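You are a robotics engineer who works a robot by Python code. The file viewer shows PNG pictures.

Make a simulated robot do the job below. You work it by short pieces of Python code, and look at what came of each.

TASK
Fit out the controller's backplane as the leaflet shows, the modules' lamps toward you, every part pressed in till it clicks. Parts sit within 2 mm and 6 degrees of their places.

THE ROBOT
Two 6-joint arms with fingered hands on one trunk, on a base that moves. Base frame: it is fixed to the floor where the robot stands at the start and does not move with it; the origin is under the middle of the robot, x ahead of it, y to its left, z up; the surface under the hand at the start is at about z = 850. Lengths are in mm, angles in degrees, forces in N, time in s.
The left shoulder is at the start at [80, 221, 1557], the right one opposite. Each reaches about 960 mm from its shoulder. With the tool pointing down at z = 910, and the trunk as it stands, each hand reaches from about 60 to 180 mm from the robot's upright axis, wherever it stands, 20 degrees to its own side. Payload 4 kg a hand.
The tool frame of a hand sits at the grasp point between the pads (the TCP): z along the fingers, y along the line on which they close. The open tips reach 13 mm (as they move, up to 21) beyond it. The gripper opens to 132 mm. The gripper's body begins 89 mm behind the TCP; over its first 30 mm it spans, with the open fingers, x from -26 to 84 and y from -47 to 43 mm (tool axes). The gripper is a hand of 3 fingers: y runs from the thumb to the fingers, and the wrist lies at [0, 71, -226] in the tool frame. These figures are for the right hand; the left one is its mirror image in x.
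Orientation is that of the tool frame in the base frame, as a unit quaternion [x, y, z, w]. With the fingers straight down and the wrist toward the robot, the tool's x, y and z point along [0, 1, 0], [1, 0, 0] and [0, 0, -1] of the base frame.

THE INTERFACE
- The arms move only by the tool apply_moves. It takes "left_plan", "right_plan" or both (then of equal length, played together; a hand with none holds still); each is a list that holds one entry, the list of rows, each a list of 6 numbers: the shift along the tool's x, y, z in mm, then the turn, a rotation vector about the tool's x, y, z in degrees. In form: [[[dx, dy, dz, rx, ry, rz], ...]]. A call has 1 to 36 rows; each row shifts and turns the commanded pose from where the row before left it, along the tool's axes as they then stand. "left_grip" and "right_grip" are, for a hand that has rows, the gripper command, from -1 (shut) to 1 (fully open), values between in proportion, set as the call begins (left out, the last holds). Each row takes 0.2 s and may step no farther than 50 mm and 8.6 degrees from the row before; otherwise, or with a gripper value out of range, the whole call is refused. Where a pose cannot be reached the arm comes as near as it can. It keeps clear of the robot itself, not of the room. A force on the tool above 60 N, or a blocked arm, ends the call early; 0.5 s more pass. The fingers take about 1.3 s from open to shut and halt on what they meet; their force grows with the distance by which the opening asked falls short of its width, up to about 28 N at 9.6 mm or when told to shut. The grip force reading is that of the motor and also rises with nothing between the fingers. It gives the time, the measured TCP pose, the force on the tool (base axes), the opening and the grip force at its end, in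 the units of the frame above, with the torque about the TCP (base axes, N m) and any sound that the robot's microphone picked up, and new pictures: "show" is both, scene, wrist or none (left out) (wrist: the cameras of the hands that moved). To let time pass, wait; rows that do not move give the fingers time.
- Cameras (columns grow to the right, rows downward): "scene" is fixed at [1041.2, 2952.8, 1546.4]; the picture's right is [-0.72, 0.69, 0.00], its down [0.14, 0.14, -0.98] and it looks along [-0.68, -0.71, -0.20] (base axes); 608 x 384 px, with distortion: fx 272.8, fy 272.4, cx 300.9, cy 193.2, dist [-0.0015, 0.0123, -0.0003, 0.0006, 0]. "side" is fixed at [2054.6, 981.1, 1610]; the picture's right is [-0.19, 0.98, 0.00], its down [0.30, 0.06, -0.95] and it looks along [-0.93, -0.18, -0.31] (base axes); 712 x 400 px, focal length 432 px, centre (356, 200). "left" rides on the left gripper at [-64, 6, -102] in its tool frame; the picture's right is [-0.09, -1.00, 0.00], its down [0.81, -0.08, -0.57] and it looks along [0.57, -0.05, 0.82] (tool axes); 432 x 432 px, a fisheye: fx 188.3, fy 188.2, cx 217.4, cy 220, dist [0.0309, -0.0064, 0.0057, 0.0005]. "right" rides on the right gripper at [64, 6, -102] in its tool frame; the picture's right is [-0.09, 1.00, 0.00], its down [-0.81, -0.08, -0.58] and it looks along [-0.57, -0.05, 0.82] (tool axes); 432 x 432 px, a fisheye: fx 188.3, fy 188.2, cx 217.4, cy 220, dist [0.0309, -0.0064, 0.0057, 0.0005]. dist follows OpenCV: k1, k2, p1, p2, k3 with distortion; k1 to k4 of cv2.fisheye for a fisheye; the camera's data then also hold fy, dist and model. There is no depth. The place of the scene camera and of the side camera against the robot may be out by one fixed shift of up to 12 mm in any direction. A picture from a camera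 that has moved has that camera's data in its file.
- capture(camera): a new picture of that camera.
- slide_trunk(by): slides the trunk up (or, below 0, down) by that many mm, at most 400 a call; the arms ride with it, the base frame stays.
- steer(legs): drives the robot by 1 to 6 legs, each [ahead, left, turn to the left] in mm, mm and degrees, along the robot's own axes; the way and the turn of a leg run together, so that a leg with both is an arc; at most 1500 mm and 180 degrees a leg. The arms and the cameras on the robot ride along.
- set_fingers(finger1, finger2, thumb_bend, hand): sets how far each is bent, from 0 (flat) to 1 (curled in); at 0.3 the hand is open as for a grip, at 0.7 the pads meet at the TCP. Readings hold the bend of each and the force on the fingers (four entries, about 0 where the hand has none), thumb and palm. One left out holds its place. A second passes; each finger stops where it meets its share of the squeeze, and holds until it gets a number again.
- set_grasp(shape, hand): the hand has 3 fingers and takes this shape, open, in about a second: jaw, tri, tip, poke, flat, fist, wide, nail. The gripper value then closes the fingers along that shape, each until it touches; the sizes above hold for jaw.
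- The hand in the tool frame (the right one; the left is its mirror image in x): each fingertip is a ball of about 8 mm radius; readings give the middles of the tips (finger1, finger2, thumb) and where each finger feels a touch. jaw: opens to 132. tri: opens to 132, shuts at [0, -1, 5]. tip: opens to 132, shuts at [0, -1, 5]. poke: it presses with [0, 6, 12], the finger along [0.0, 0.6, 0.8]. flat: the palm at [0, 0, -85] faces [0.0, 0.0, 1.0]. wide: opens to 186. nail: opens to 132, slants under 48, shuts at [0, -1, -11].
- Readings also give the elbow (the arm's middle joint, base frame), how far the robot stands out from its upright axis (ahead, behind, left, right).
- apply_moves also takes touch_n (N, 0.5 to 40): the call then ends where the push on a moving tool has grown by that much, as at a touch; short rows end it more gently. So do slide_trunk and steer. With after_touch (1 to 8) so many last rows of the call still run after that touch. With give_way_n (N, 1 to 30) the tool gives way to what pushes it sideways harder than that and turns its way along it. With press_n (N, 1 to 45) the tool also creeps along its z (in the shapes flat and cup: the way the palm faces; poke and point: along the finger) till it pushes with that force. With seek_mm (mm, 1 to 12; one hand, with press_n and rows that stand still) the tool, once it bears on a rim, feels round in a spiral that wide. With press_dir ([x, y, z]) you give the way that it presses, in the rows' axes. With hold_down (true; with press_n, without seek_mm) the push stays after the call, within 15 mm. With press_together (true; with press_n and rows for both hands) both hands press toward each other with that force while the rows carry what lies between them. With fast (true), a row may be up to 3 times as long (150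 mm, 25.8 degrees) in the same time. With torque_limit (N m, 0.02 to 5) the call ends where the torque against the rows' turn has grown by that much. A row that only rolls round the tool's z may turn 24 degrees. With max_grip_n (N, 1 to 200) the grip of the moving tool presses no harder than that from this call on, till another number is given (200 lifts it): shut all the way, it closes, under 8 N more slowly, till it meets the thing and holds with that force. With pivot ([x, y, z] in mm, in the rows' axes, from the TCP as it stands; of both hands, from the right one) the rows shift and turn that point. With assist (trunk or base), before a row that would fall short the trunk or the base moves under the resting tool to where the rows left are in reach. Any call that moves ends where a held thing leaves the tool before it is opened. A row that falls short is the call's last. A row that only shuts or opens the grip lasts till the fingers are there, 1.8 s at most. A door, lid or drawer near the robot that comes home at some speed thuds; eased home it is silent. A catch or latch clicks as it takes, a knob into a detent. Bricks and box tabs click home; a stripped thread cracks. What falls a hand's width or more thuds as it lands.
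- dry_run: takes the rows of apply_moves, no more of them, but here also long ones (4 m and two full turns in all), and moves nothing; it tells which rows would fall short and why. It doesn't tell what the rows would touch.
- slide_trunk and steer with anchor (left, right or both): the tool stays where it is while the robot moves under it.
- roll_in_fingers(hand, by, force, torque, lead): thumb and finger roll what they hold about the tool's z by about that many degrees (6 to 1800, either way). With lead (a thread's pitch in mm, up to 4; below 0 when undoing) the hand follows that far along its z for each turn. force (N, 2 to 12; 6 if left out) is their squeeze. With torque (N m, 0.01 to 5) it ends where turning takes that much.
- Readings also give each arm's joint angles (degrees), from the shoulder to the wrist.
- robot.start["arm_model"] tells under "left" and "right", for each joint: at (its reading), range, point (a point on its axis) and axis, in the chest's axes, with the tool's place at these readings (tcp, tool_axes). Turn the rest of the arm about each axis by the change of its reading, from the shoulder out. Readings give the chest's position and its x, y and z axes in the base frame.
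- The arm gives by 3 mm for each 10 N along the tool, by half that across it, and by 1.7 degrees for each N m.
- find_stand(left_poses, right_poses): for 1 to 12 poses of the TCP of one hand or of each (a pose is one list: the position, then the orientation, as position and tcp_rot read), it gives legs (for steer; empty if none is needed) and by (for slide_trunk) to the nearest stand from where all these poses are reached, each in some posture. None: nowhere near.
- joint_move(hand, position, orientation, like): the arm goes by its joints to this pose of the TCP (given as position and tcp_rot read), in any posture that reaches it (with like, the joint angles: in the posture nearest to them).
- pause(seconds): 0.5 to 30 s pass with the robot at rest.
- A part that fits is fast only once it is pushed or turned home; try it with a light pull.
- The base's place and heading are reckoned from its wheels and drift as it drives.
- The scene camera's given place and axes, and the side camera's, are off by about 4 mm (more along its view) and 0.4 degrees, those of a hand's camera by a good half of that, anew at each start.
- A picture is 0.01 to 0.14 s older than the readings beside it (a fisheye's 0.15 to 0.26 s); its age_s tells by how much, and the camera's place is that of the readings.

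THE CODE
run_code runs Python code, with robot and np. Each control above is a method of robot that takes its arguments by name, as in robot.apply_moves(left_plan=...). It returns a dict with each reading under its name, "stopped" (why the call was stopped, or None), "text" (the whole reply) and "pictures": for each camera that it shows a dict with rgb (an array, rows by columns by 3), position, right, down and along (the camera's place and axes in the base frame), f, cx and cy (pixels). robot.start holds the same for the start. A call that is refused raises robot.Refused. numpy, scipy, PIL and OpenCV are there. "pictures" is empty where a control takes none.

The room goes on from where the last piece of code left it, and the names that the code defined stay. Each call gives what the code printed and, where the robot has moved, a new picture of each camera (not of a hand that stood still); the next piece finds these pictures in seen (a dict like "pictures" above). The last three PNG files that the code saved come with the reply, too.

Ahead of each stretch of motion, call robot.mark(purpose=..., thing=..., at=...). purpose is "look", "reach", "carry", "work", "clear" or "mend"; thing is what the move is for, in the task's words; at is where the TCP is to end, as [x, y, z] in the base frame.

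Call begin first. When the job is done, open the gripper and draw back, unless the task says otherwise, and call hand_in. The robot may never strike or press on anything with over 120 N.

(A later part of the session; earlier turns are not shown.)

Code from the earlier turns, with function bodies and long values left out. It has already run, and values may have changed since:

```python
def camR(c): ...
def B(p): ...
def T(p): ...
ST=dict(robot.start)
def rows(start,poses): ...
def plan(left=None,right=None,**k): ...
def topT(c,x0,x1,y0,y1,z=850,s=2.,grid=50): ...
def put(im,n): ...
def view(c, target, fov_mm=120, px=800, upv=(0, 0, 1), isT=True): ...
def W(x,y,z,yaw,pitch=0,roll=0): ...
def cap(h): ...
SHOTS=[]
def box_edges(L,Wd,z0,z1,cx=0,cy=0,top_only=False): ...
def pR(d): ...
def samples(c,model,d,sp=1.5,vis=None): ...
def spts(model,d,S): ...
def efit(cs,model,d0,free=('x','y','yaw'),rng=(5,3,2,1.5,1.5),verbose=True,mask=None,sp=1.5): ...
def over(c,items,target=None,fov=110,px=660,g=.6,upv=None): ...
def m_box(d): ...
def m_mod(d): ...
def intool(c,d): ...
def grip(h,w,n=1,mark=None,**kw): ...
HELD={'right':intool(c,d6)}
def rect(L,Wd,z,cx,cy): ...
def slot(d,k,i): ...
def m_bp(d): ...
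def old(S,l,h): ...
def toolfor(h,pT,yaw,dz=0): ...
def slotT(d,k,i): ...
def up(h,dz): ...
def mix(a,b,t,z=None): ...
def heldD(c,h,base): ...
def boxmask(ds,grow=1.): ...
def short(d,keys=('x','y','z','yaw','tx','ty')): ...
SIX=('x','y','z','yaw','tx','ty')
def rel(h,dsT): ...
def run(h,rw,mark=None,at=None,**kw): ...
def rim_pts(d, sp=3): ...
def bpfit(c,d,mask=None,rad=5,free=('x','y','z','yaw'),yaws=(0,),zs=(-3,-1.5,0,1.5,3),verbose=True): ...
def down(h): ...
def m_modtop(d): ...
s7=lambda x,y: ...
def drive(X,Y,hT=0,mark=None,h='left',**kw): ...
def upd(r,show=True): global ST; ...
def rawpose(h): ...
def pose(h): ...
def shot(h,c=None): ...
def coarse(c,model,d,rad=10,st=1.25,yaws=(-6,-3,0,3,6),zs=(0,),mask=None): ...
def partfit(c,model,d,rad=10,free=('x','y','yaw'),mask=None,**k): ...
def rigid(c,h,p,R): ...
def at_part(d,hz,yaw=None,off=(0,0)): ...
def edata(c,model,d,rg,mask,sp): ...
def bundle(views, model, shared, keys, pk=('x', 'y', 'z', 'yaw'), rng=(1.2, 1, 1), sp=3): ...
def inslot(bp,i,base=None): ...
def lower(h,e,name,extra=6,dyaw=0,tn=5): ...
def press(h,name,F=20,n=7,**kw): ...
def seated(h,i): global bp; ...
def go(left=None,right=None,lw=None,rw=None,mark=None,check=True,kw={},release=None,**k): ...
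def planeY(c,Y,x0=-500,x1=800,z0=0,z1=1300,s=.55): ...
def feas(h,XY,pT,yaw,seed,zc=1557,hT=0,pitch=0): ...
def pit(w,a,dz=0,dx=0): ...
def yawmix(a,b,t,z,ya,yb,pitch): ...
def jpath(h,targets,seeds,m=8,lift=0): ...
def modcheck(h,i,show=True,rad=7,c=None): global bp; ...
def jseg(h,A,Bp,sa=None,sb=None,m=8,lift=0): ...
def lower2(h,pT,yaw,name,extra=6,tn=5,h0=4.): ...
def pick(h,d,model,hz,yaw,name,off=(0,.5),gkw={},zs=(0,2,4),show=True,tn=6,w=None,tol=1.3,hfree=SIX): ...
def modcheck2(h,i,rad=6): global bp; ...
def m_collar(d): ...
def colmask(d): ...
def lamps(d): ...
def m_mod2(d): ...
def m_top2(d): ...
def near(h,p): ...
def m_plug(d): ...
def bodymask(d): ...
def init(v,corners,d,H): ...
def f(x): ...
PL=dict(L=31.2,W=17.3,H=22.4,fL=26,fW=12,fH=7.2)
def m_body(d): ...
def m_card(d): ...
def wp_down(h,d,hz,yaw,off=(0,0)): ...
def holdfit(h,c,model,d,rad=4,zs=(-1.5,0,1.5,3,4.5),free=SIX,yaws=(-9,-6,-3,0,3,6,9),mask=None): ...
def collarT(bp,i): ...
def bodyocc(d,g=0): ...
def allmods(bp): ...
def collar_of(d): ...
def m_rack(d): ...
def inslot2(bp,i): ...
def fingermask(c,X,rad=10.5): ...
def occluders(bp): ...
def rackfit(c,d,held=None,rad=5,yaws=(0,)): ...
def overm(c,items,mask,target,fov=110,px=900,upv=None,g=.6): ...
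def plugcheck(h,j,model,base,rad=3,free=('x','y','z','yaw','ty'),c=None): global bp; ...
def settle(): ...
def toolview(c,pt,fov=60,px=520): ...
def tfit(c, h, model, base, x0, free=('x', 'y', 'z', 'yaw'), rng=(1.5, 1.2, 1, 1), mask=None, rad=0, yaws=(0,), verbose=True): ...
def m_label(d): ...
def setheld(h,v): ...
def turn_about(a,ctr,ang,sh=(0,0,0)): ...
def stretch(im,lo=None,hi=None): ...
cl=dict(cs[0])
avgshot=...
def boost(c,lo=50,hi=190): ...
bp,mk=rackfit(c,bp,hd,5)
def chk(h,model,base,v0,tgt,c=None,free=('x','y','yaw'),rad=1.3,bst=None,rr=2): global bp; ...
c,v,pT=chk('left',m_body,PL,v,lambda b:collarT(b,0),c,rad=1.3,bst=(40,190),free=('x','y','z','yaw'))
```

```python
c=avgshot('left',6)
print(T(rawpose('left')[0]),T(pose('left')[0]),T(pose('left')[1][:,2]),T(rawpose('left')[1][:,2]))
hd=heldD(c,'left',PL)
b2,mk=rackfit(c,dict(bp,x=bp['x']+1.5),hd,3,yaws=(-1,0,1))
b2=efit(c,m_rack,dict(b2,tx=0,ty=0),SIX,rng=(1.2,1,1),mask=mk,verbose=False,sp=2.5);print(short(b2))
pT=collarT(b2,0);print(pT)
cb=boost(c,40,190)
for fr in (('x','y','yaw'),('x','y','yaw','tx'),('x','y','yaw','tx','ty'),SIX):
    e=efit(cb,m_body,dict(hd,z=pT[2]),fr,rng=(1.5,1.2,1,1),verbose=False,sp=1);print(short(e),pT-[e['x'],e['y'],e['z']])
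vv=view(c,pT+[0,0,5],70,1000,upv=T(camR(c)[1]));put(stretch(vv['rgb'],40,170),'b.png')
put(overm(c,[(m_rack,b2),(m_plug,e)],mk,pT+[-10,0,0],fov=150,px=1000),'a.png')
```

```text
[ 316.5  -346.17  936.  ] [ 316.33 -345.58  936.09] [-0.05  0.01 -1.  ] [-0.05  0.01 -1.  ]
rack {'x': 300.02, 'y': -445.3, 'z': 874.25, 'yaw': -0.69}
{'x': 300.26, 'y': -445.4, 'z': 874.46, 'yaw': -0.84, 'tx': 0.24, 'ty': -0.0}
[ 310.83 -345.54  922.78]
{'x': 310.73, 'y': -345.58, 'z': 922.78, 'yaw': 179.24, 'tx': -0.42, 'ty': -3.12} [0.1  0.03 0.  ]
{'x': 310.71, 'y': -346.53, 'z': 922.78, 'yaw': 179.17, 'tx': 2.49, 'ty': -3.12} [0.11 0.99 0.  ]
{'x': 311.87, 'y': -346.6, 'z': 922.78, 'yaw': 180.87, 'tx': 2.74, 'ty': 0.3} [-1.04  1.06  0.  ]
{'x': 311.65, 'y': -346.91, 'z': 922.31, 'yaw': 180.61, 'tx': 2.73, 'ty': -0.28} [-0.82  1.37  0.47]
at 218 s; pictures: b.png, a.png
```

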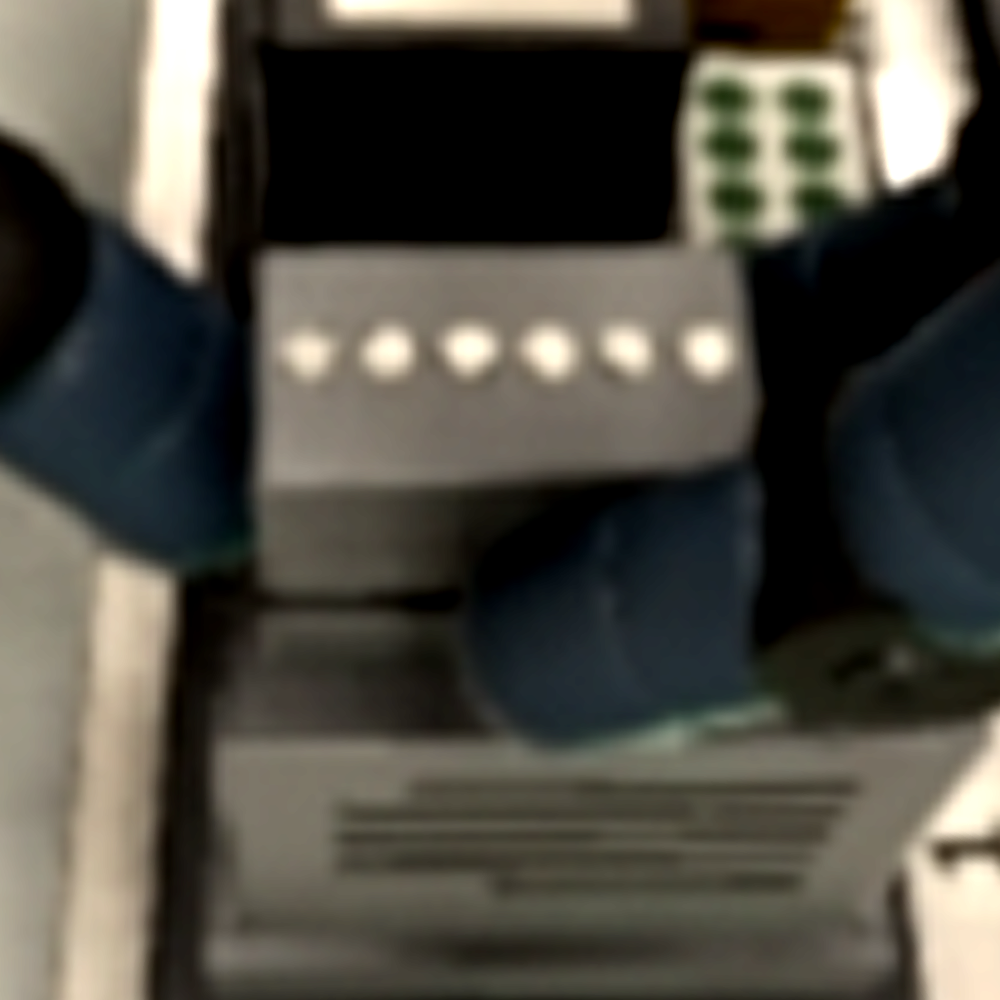

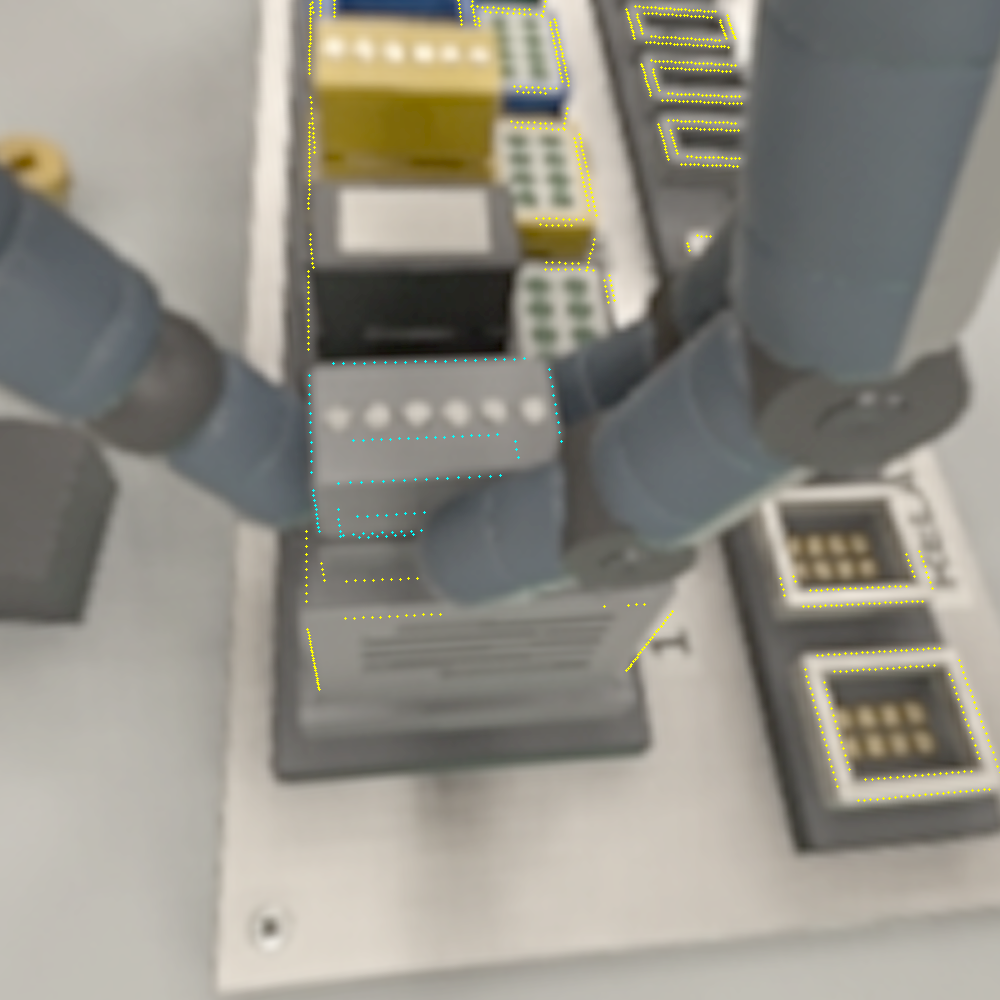

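```python
print(inslot2(bp,0))
print(ST['left_touch'],ST['left_force'],ST['left_wrist_torque'])
Ls=[s for s in SHOTS[-8:]]
for s in Ls: print(T(s['tool'][0]).round(1))
c1=[s for s in Ls if abs(s['tool'][0][2]-939.8)<1.2][-1];c2=c
def toolview(c,tgt=(0,3,5),fov=60,px=800):
    p,R=c['tool'];return view(c,T(p+R@np.array(tgt,float)),fov,px,upv=T(-R[:,2]))
a=stretch(toolview(c1)['rgb'],40,170);b=stretch(toolview(c2)['rgb'],40,170)
for im in (a,b):
    for k in range(0,800,50): im[k,::8]=(255,0,0);im[::8,k]=(255,0,0)
put(np.hstack([a,b]),'a.png')
```

```text
{'L': 56, 'W': np.float64(30.049409476315493), 'H': np.float64(51.309271812674055), 'pl': np.float64(16.739205907484887), 'pw': np.float64(26.579956388673036), 'px': np.float64(18.338781923212732), 'cx': np.float64(-9.111235546960003), 'cL': np.float64(32.65982451881571), 'cW': np.float64(18.29558920513666), 'cH': np.float64(7.31019675209431), 'ciL': np.float64(26.719024588239943), 'ciW': np.float64(12.565244209636937), 'x': np.float64(301.08735485938865), 'y': np.float64(-345.44149683606554), 'z': np.float64(863.844664169378), 'yaw': np.float64(179.30828904828522)}
[[-7.2, 9.6, 9.3], [10.4, 20.1, 4.5], [0.7, -11.1, 2.9]] [2.0, 0.0, 5.2] [0.03, -0.05, -0.07]
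[424.  220.2 868.9]
[423.9 220.2 868.9]
[ 314.7 -345.9  955.2]
[ 312.4 -345.   946.8]
[ 311.6 -345.7  947.3]
[ 315.4 -345.   940.3]
[ 316.3 -345.6  936.1]
[ 316.3 -345.6  936.1]
at 218 s; pictures: a.png
```

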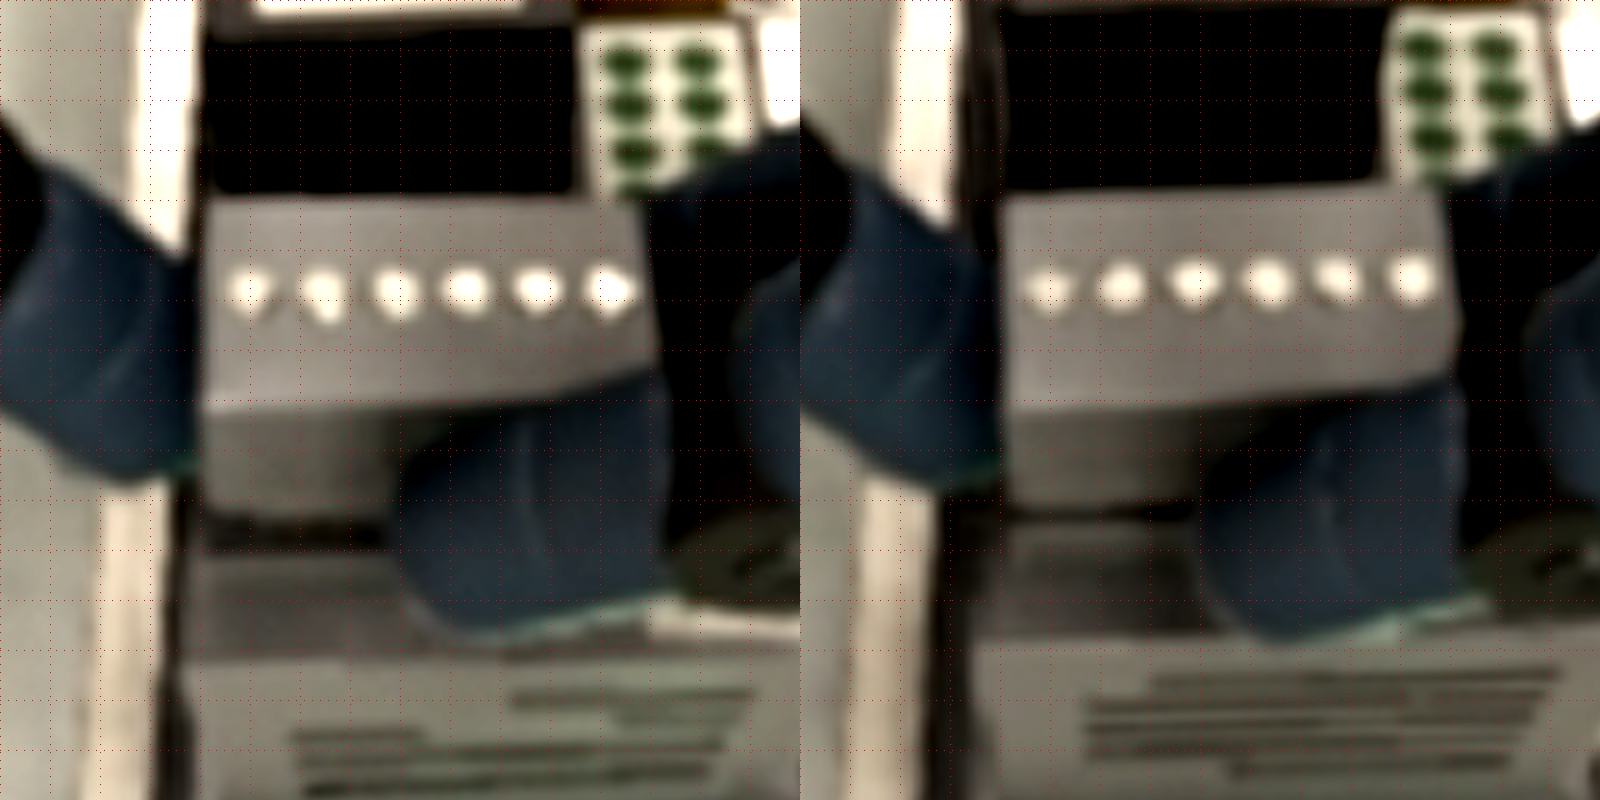

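```python
setheld('left',[2.3,4.6,17,-84.9,0,0])
a=pose('left');foot=T(a[0]+a[1]@HELD['left'][0]);print(foot)
yaw_t=np.degrees(np.arctan2(*T(a[1][:,1])[[1,0]]));Rn=W(0,0,0,yaw_t)[1]
tg=(B(foot)-Rn@HELD['left'][0],Rn)
rw=rows(a,[mix(a,tg,.5),tg])+[[0.]*6]*6
z0=a[0][2]
r=run('left',rw,mark=('work','grey plug'),at=tg[0]+[0,0,-4],press_n=20,press_dir=[0,0,1.])
print('sank',z0-rawpose('left')[0][2],ST['left_fingertips'],ST['left_finger forces'],ST['left_touch'])
c=avgshot('left');put(stretch(toolview(c)['rgb'],40,170),'a.png')
```

```text
[ 310.58 -347.18  919.36]
t 220.2 stopped None
left T [ 317.46 -345.39  931.6 ] yaw 173.6 z [-0. -0. -1.] F [ 3.92  3.56 20.2 ] tq [ 0.03  0.17 -0.02] w 25.7 g 28.4
right T [ 286.22 -704.17  985.9 ] yaw 115.3 z [ 0.  0. -1.] F [ 0.32 -0.74  0.4 ] tq [ 0.01  0.01 -0.02] w 51.0 g 0.1
  >> heard: snap
sank 4.489870450671333 [[-12.6, 10.5, 1.6], [12.4, 25.1, 3.8], [-0.3, -16.0, 2.1]] [15.3, 18.0, 0.1, 0.0, 30.0, 0.1] [[-6.2, 8.9, 7.9], [10.7, 21.0, 4.2], [1.6, -9.9, 2.6]]
at 220 s; pictures: scene, left, side, a.png
```

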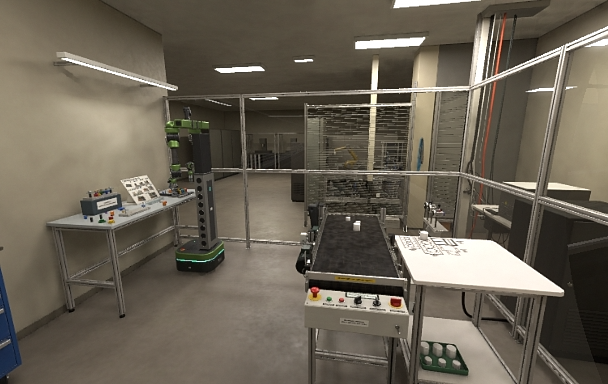

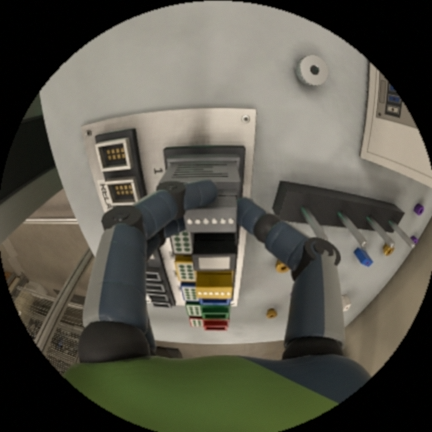

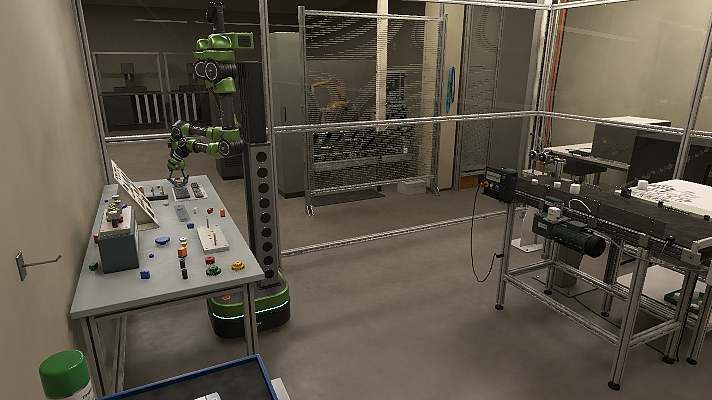

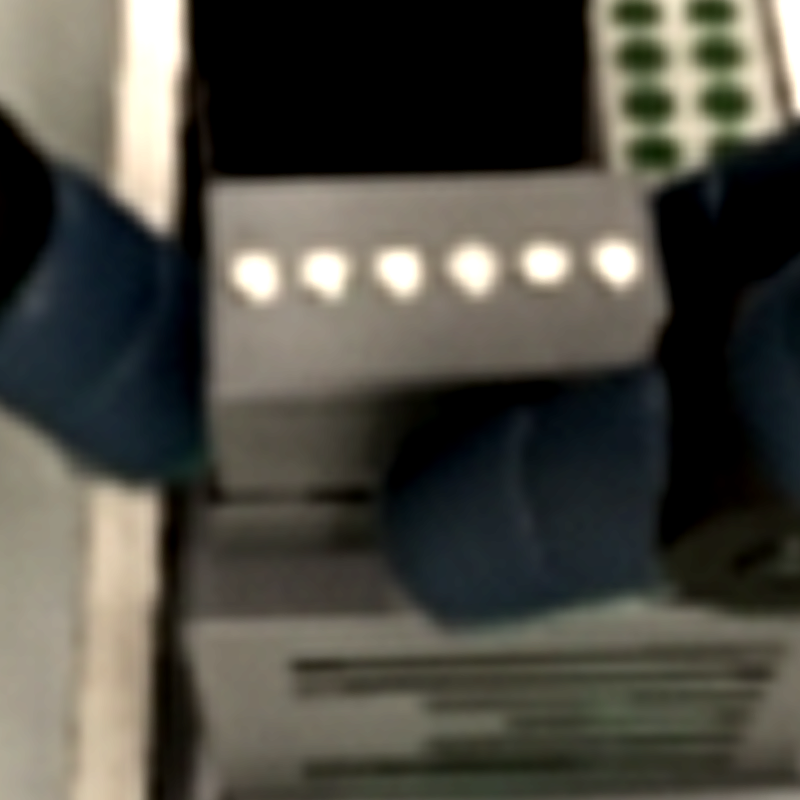

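```python
PLUGS=[0,1,2]
cG=[s for s in SHOTS if abs(T(s['tool'][0])[1]-220.2)<1 and abs(s['tool'][0][2]-868.9)<1][0]
Bl=partfit(cl,m_body,dict(PL,x=309,y=167,z=850,yaw=-8.5),14,yaws=(-8,-4,0,4,8))
Bl2=partfit(cG,m_body,Bl,6,yaws=(-4,0,4))
put(np.hstack([over(cl,[(m_body,Bl)],fov=80),over(cG,[(m_body,Bl2)],fov=80)]),'a.png')
put(topT(cl,100,480,-100,330,z=865,s=2.2),'b.png')
```

```text
fit {'x': 315.82, 'y': 167.97, 'z': 850.0, 'yaw': -8.62}
fit {'x': 315.45, 'y': 168.89, 'z': 850.0, 'yaw': -8.27}
at 220 s; pictures: a.png, b.png
```

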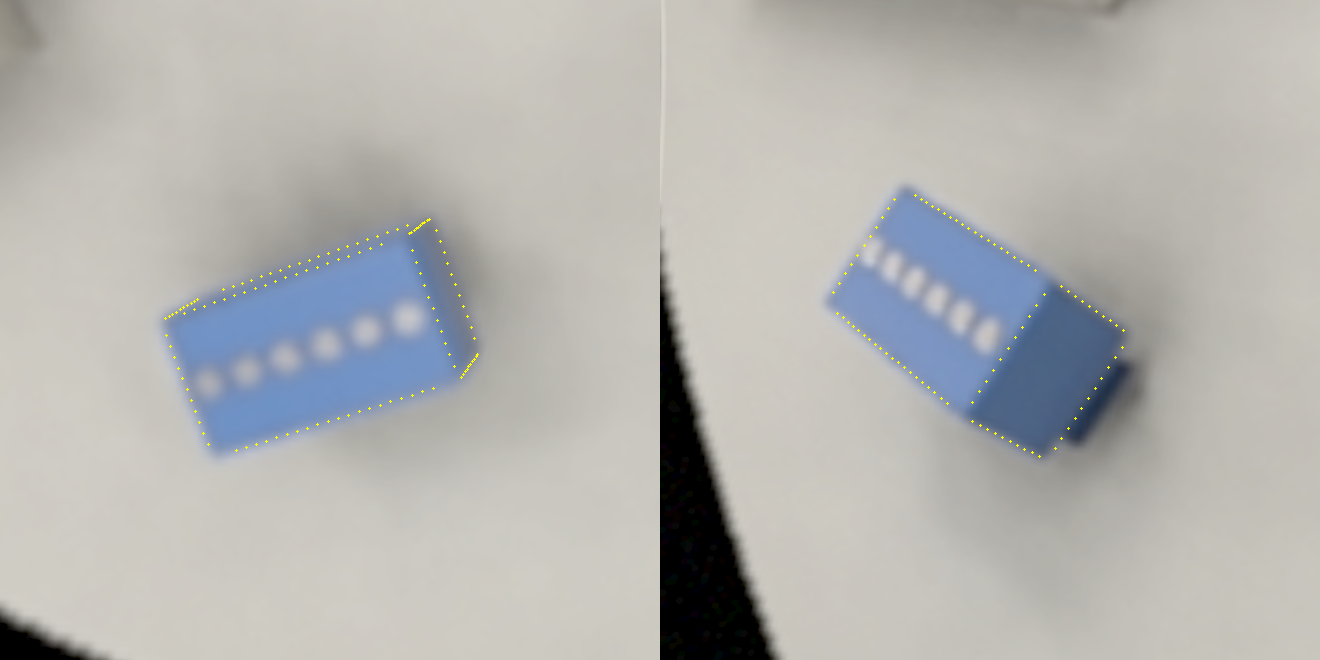

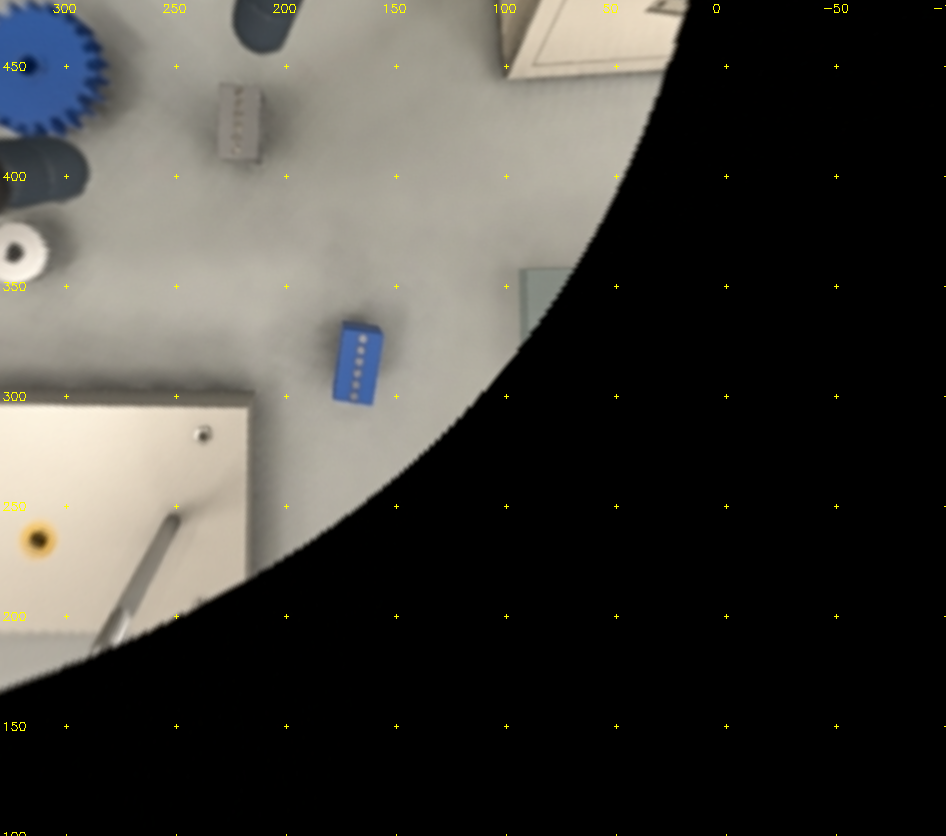

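```python
Bl=dict(PL,x=315.5,y=168.5,z=850,yaw=-8.4)
tg=at_part(Bl,21.5,-8.4,(-1.5,2.))
Lw=[up('left',3),up('left',30),W(315,-250,985,-155),W(330,-60,975,-95),W(322,110,935,-35),(tg[0]+[0,0,27],tg[1])]
pl=plan(left=Lw);print(len(pl['left_plan'][0]),robot.dry_run(**pl)['text'])
```

```text
26 every row is in reach
left fingertips at the last pose, as now bent (base frame): [[318.0, -162.0, 890.0], [346.0, -164.0, 888.0], [316.0, -134.0, 889.0]]
at 220 s; pictures: scene, side
```

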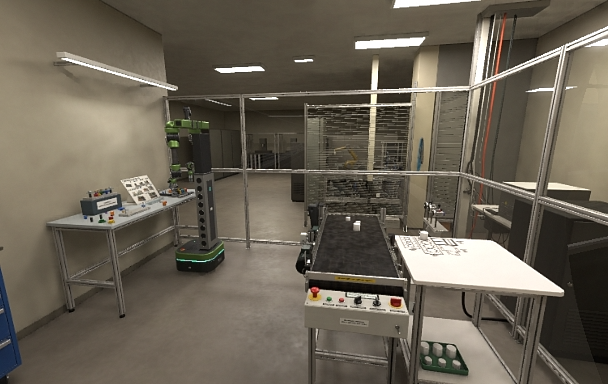

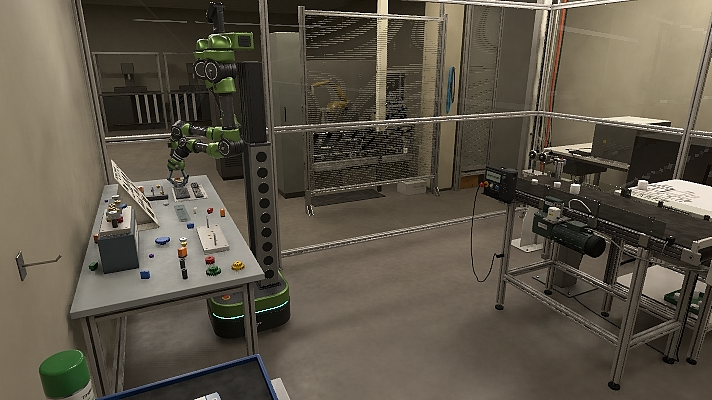

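```python
r=go(left=[up('left',30)],lw=50,release='left',mark=('clear','grey plug'),step=15)
r=go(left=Lw[2:],mark=('reach','blue plug'))
settle();c=avgshot('left')
Bl=partfit(c,m_body,Bl,5,yaws=(-3,0,3));print(intool(c,Bl)[0])
put(over(c,[(m_body,Bl)],fov=110),'a.png')
```

```text
t 221.8 stopped None
left T [ 314.66 -343.8   963.2 ] yaw 173.6 z [-0.01  0.   -1.  ] F [-0.1 -0.3 -1.1] tq [-0.02  0.    0.01] w 50.4 g 0.1
right T [ 287.56 -706.55  985.1 ] yaw 115.3 z [ 0.  0. -1.] F [-0.36  0.52 -0.9 ] tq [0.02 0.02 0.04] w 51.0 g 0.1
t 227.5 stopped None
left T [316.09 169.29 896.8 ] yaw -8.2 z [ 0.   -0.01 -1.  ] F [0.66 0.88 0.6 ] tq [-0.02 -0.04 -0.02] w 50.2 g 0.0
right T [ 288.22 -705.17  984.9 ] yaw 115.3 z [ 0.  0. -1.] F [ 0.84 -0.38  0.4 ] tq [-0.    0.01  0.01] w 51.0 g 0.1
fit {'x': 316.96, 'y': 168.43, 'z': 850.0, 'yaw': -8.73}
[-0.2   0.84 47.14]
at 228 s; pictures: scene, left, side, a.png
```

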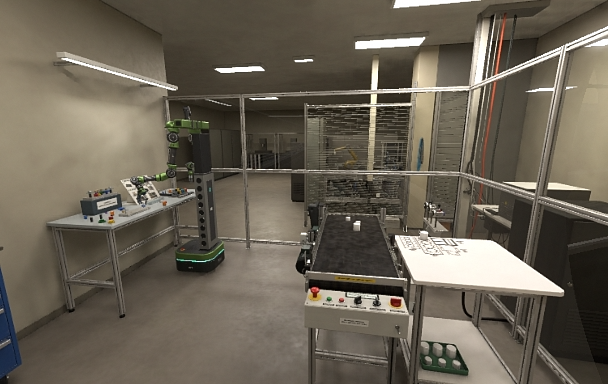

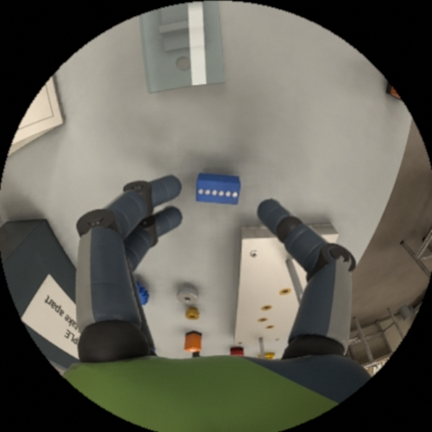

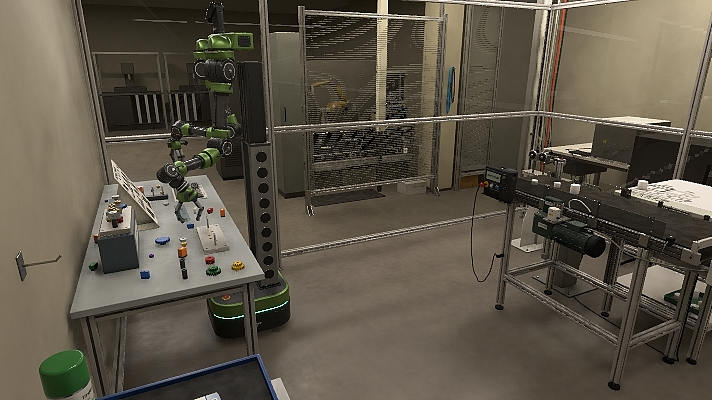

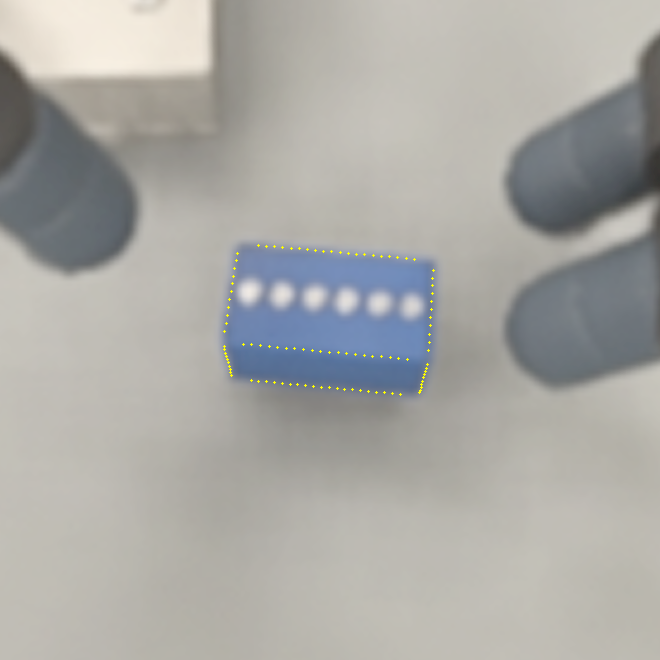

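```python
def grab(h,d,model,hz,yaw,name,off=(0,0),cw=None,tol=1.3,ytol=3,gkw={},bst=None,v0=None):
    tg=at_part(d,hz,yaw,off)
    r=go(**{h:[tg]},mark=('reach',name),step=10,kw=dict(touch_n=6))
    if not r or r['stopped']: return None,None,d
    settle();c=avgshot(h);d=partfit(boost(c,*bst) if bst else c,model,d,3,('x','y','yaw'),yaws=(0,),st=1);o=intool(c,d)[0];print('before closing',o)
    if np.abs(o[:2]).max()>7:
        put(over(c,[(model,d)],fov=120),'a.png');return None,None,d
    if abs(o[0]-off[0])>tol or abs(o[1]-off[1])>ytol:
        run(h,[[float(o[0]-off[0]),float(o[1]-off[1]),0,0,0,0]],mark=('reach',name))
    grip(h,cw,**gkw);settle();c=avgshot(h)
    v0=v0 or [off[0],off[1]+1,o[2]-2,-90,0,0]
    v,hh,cu,dd=tfit(boost(c,*bst) if bst else c,h,model,d,v0,free=('x','y','yaw'),rad=3.6,yaws=(-9,-6,-3,0,3,6,9));setheld(h,v)
    put(over(c,[(model,heldD(c,h,d))],fov=80),'a.png');print(ST[h+'_fingertips'],ST[h+'_finger forces'],ST.get(h+'_touch'))
    return c,v,d
c,v,Bl=grab('left',Bl,m_body,21.5,Bl['yaw'],'blue plug',off=(-1.5,2))
```

```text
t 229.5 stopped None
left T [314.05 170.56 871.8 ] yaw -8.3 z [ 0.  0. -1.] F [ 0.08 -0.06  1.1 ] tq [ 0.01 -0.02 -0.04] w 50.2 g 0.2
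right T [ 288.28 -705.09  984.9 ] yaw 115.3 z [ 0.  0. -1.] F [ 0.7  0.1 -0.6] tq [ 0.01 -0.04  0.02] w 51.0 g 0.0
fit {'x': 317.19, 'y': 169.39, 'z': 850.0, 'yaw': -8.48}
before closing [-0.97  2.58 21.75]
t 232.3 stopped None
left T [314.15 170.86 871.7 ] yaw -8.4 z [ 0.  0. -1.] F [ 0.34 -0.38  0.5 ] tq [ 0.02 -0.03  0.01] w 25.1 g 27.9
right T [ 288.28 -705.09  984.9 ] yaw 115.3 z [ 0.  0. -1.] F [-0.14 -0.52 -0.6 ] tq [-0.04  0.   -0.01] w 51.0 g 0.0
[[-12.1, 25.4, 5.5], [12.5, 9.2, 2.2], [-0.9, -15.5, 1.2]] [18.9, 6.3, 0.1, 0.1, 21.9, 0.1] [[-11.0, 19.9, 5.1], [5.9, 7.8, 2.4], [-0.4, -11.3, 2.6]]
in tool [ -2.33   5.12  19.75 -98.88   0.     0.  ] {}
[[-12.1, 25.4, 5.5], [12.5, 9.2, 2.2], [-0.9, -15.5, 1.2]] [19.4, 6.3, 0.1, 0.0, 21.9, 0.0] [[-11.1, 20.1, 5.5], [5.9, 7.2, 2.1], [-0.9, -10.6, 2.0]]
at 233 s; pictures: scene, left, side, a.png
```

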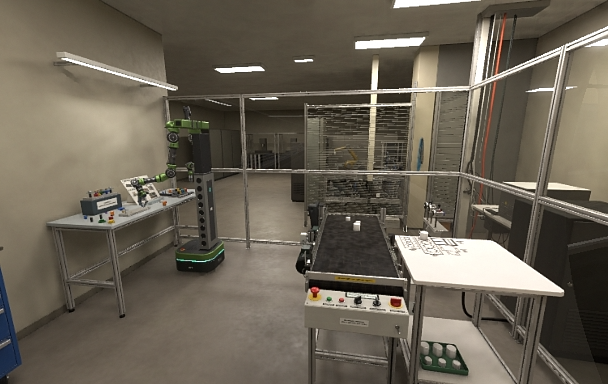

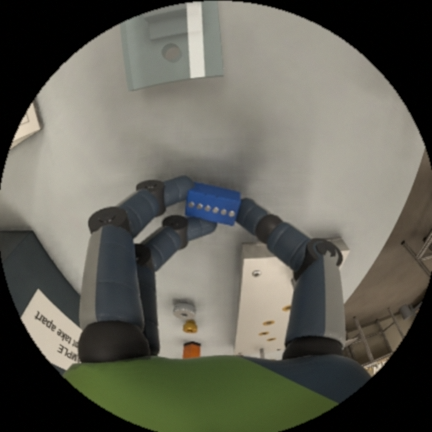

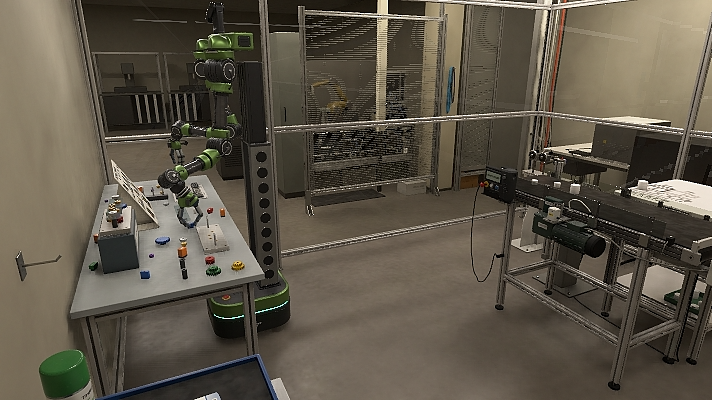

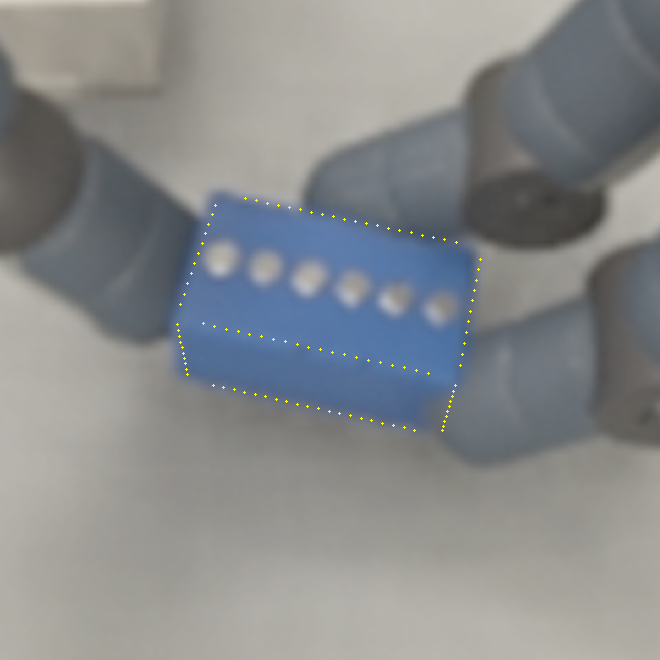

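```python
bp=dict(bp,x=300.8,y=-445.8,z=874.8,yaw=-.8)
pT=collarT(bp,3);tg=toolfor('left',pT,bp['yaw']-180,10)
Lw=[up('left',28),W(322,100,945,-40),W(325,-80,985,-95),W(315,-330,990,-150),(tg[0]+[0,0,30],tg[1]),tg]
r=go(left=Lw,mark=('carry','blue plug'))
settle();print(ST['left_fingertips'],ST['left_finger forces'],ST['left_touch'])
c,v,pT=chk('left',m_body,PL,v,lambda b:collarT(b,3),rr=4)
```

```text
t 239.1 stopped None
left T [ 308.31 -469.3   951.6 ] yaw -172.0 z [ 0.  0. -1.] F [ 0.98  0.14 -0.6 ] tq [-0.02 -0.04 -0.01] w 23.2 g 28.0
right T [ 287.22 -705.67  984.9 ] yaw 115.3 z [ 0.  0. -1.] F [ 0.58 -0.06 -0.1 ] tq [-0.01 -0.02  0.02] w 51.0 g 0.0
[[-11.9, 24.2, 4.6], [11.7, 8.9, 3.8], [-0.4, -16.9, 1.3]] [22.6, 4.3, 0.0, 0.0, 22.0, 0.0] [[-11.2, 18.9, 4.2], [6.0, 8.9, 1.9], [-1.2, -12.1, 2.9]]
in tool [ -2.37   3.91  19.75 -99.35   0.     0.  ] {}
rack {'x': 300.67, 'y': -446.24, 'z': 875.39, 'yaw': -0.89}
to go [ 5.64  0.46 -8.87] dyaw 0.45283179778013505
at 240 s; pictures: scene, left, side, a.png
```

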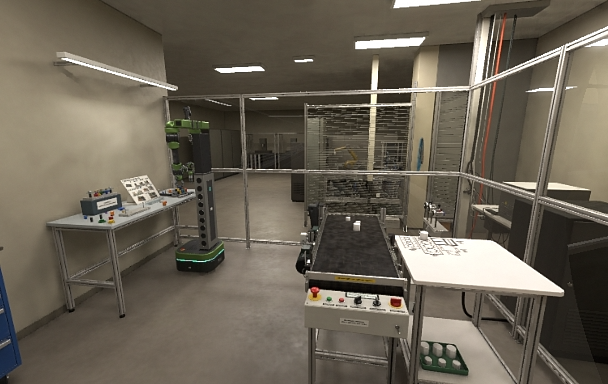

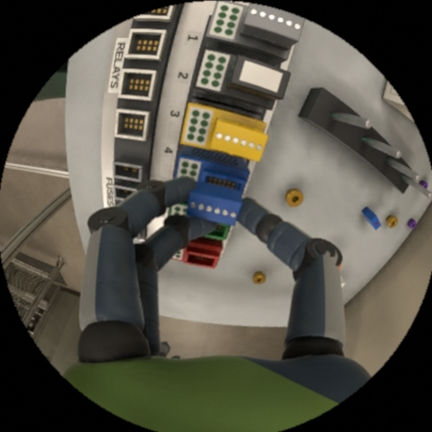

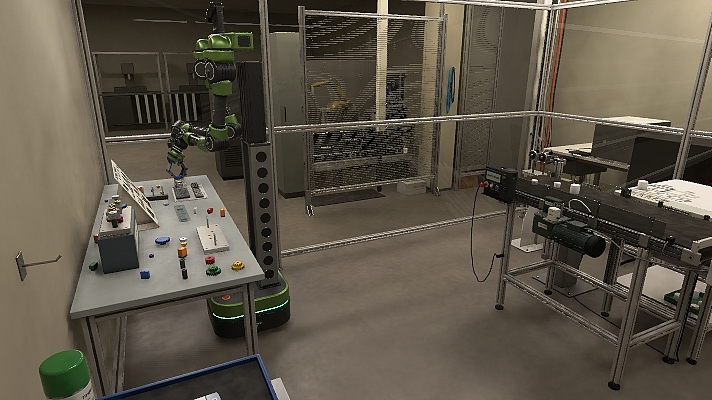

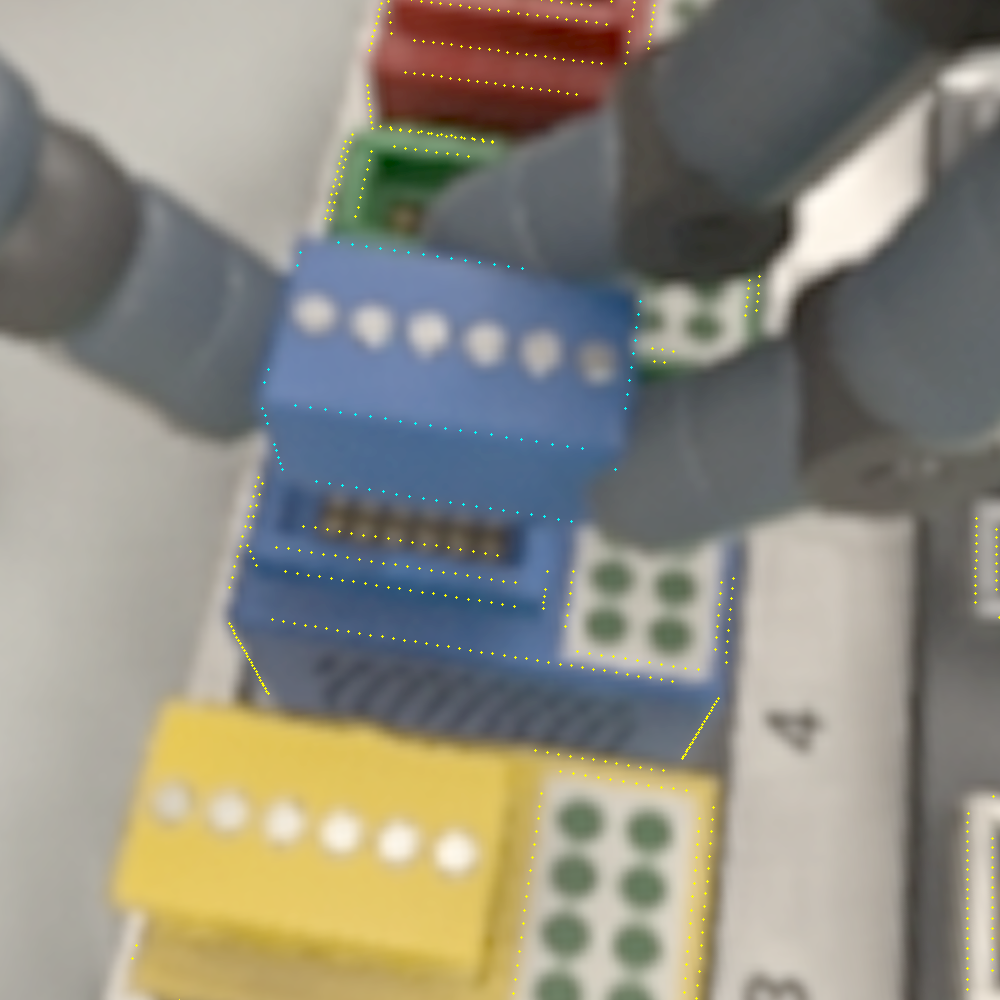

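```python
r=lower2('left',pT,bp['yaw']-180,'blue plug',extra=6,tn=4,h0=3)
settle();c,v,pT=chk('left',m_body,PL,v,lambda b:collarT(b,3))
```

```text
t 241.4 stopped stopped in row 6 (left hand): the force on the tool changed by as much as was asked; the commanded pose now lies on the row's line, as far along as the tool got
left T [ 315.83 -467.44  943.1 ] yaw -172.1 z [-0.01 -0.   -1.  ] F [-0.4 -0.2  0.4] tq [ 0.   -0.03  0.03] w 23.2 g 27.8
right T [ 287.24 -705.81  984.7 ] yaw 115.3 z [ 0.  0. -1.] F [0.26 0.18 0.2 ] tq [-0.02  0.03 -0.02] w 51.0 g 0.0
  >> stopped in row 6 (left hand): the force on the tool changed by as much as was asked; the commanded pose now lies on the row's line, as far along as the tool got
went down 9.2 of gap 8.9
in tool [ -2.51   3.87  19.75 -99.67   0.     0.  ] {}
rack {'x': 300.96, 'y': -445.15, 'z': 874.6, 'yaw': -0.83}
to go [-2.01 -0.16 -1.18] dyaw 0.9300193168599549
at 242 s; pictures: scene, left, side, a.png
```

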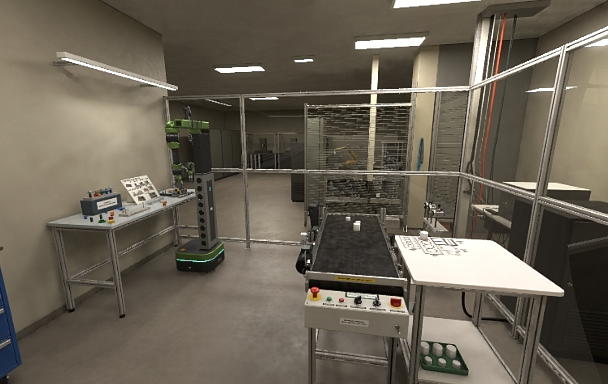

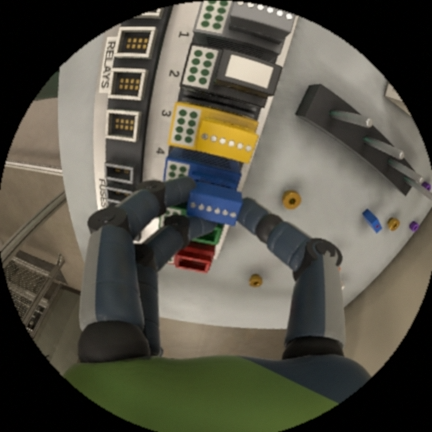

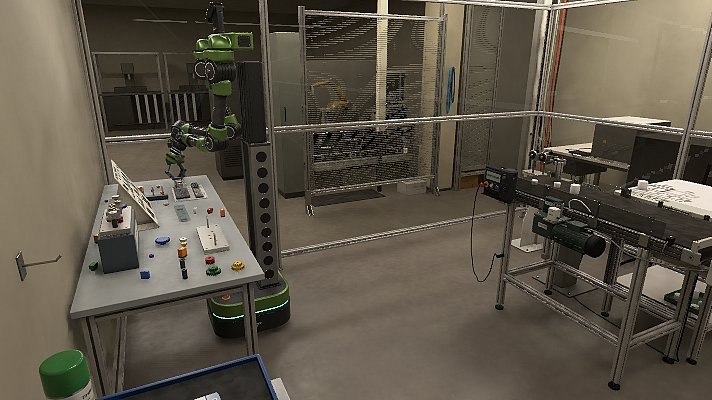

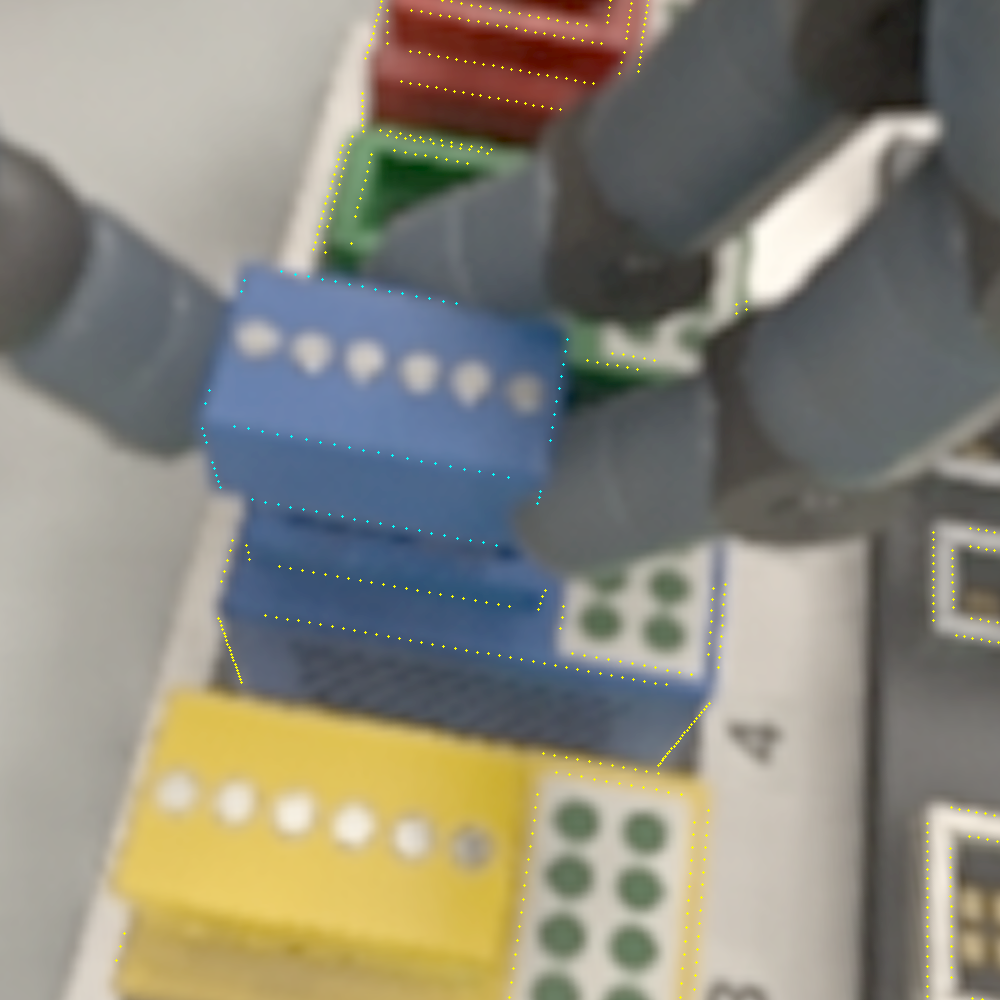

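```python
hd=heldD(c,'left',PL)
tg=toolfor('left',[pT[0],pT[1],hd['z']],bp['yaw']-180,0)
r=run('left',rows(pose('left'),[tg])+[[0.]*6],mark=('carry','blue plug'),at=tg[0])
r=press('left','blue plug',F=18,n=6,seek_mm=3)
print(ST['left_fingertips'],ST['left_finger forces'],ST['left_touch'])
c,v,pT=chk('left',m_body,PL,v,lambda b:collarT(b,3))
```

```text
t 242.9 stopped None
left T [ 314.83 -467.44  944.2 ] yaw -171.0 z [ 0.01  0.   -1.  ] F [0.68 0.74 1.7 ] tq [-0.02 -0.02  0.01] w 23.2 g 27.9
right T [ 287.28 -705.59  984.9 ] yaw 115.3 z [ 0.  0. -1.] F [ 0.42  0.06 -0.5 ] tq [0.   0.02 0.02] w 51.0 g 0.0
t 247.3 stopped stopped in row 6 (left hand): it sank and bears again, or is held from two sides; the commanded pose is now the measured one
left T [ 316.45 -467.77  934.3 ] yaw -171.6 z [-0.04  0.02 -1.  ] F [0.82 2.76 5.6 ] tq [ 0.08  0.12 -0.05] w 23.8 g 28.3
right T [ 287.46 -705.35  984.8 ] yaw 115.3 z [ 0.  0. -1.] F [ 0.34 -0.38 -0.1 ] tq [-0.02 -0.02  0.02] w 51.0 g 0.0
  >> the left tool went since the first touch: [-0.2, -1.1, -8.3]
  >> heard: snap
  >> stopped in row 6 (left hand): it sank and bears again, or is held from two sides; the commanded pose is now the measured one
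sank 9.9 [0.58, -0.37, 6.87]
[[-12.5, 25.2, 5.1], [11.9, 5.6, 1.8], [0.3, -15.8, 2.7]] [18.3, 5.7, 0.0, 0.0, 22.3, 0.1] [[-11.2, 19.7, 4.3], [6.2, 5.3, 1.8], [-1.3, -11.0, 2.8]]
in tool [ -2.42   3.6   19.75 -97.92   0.     0.  ] {}
rack {'x': 302.2, 'y': -445.23, 'z': 874.45, 'yaw': -1.08}
to go [0.42 0.41 7.6 ] dyaw -1.4984265865227258
at 247 s; pictures: scene, left, side, a.png
```

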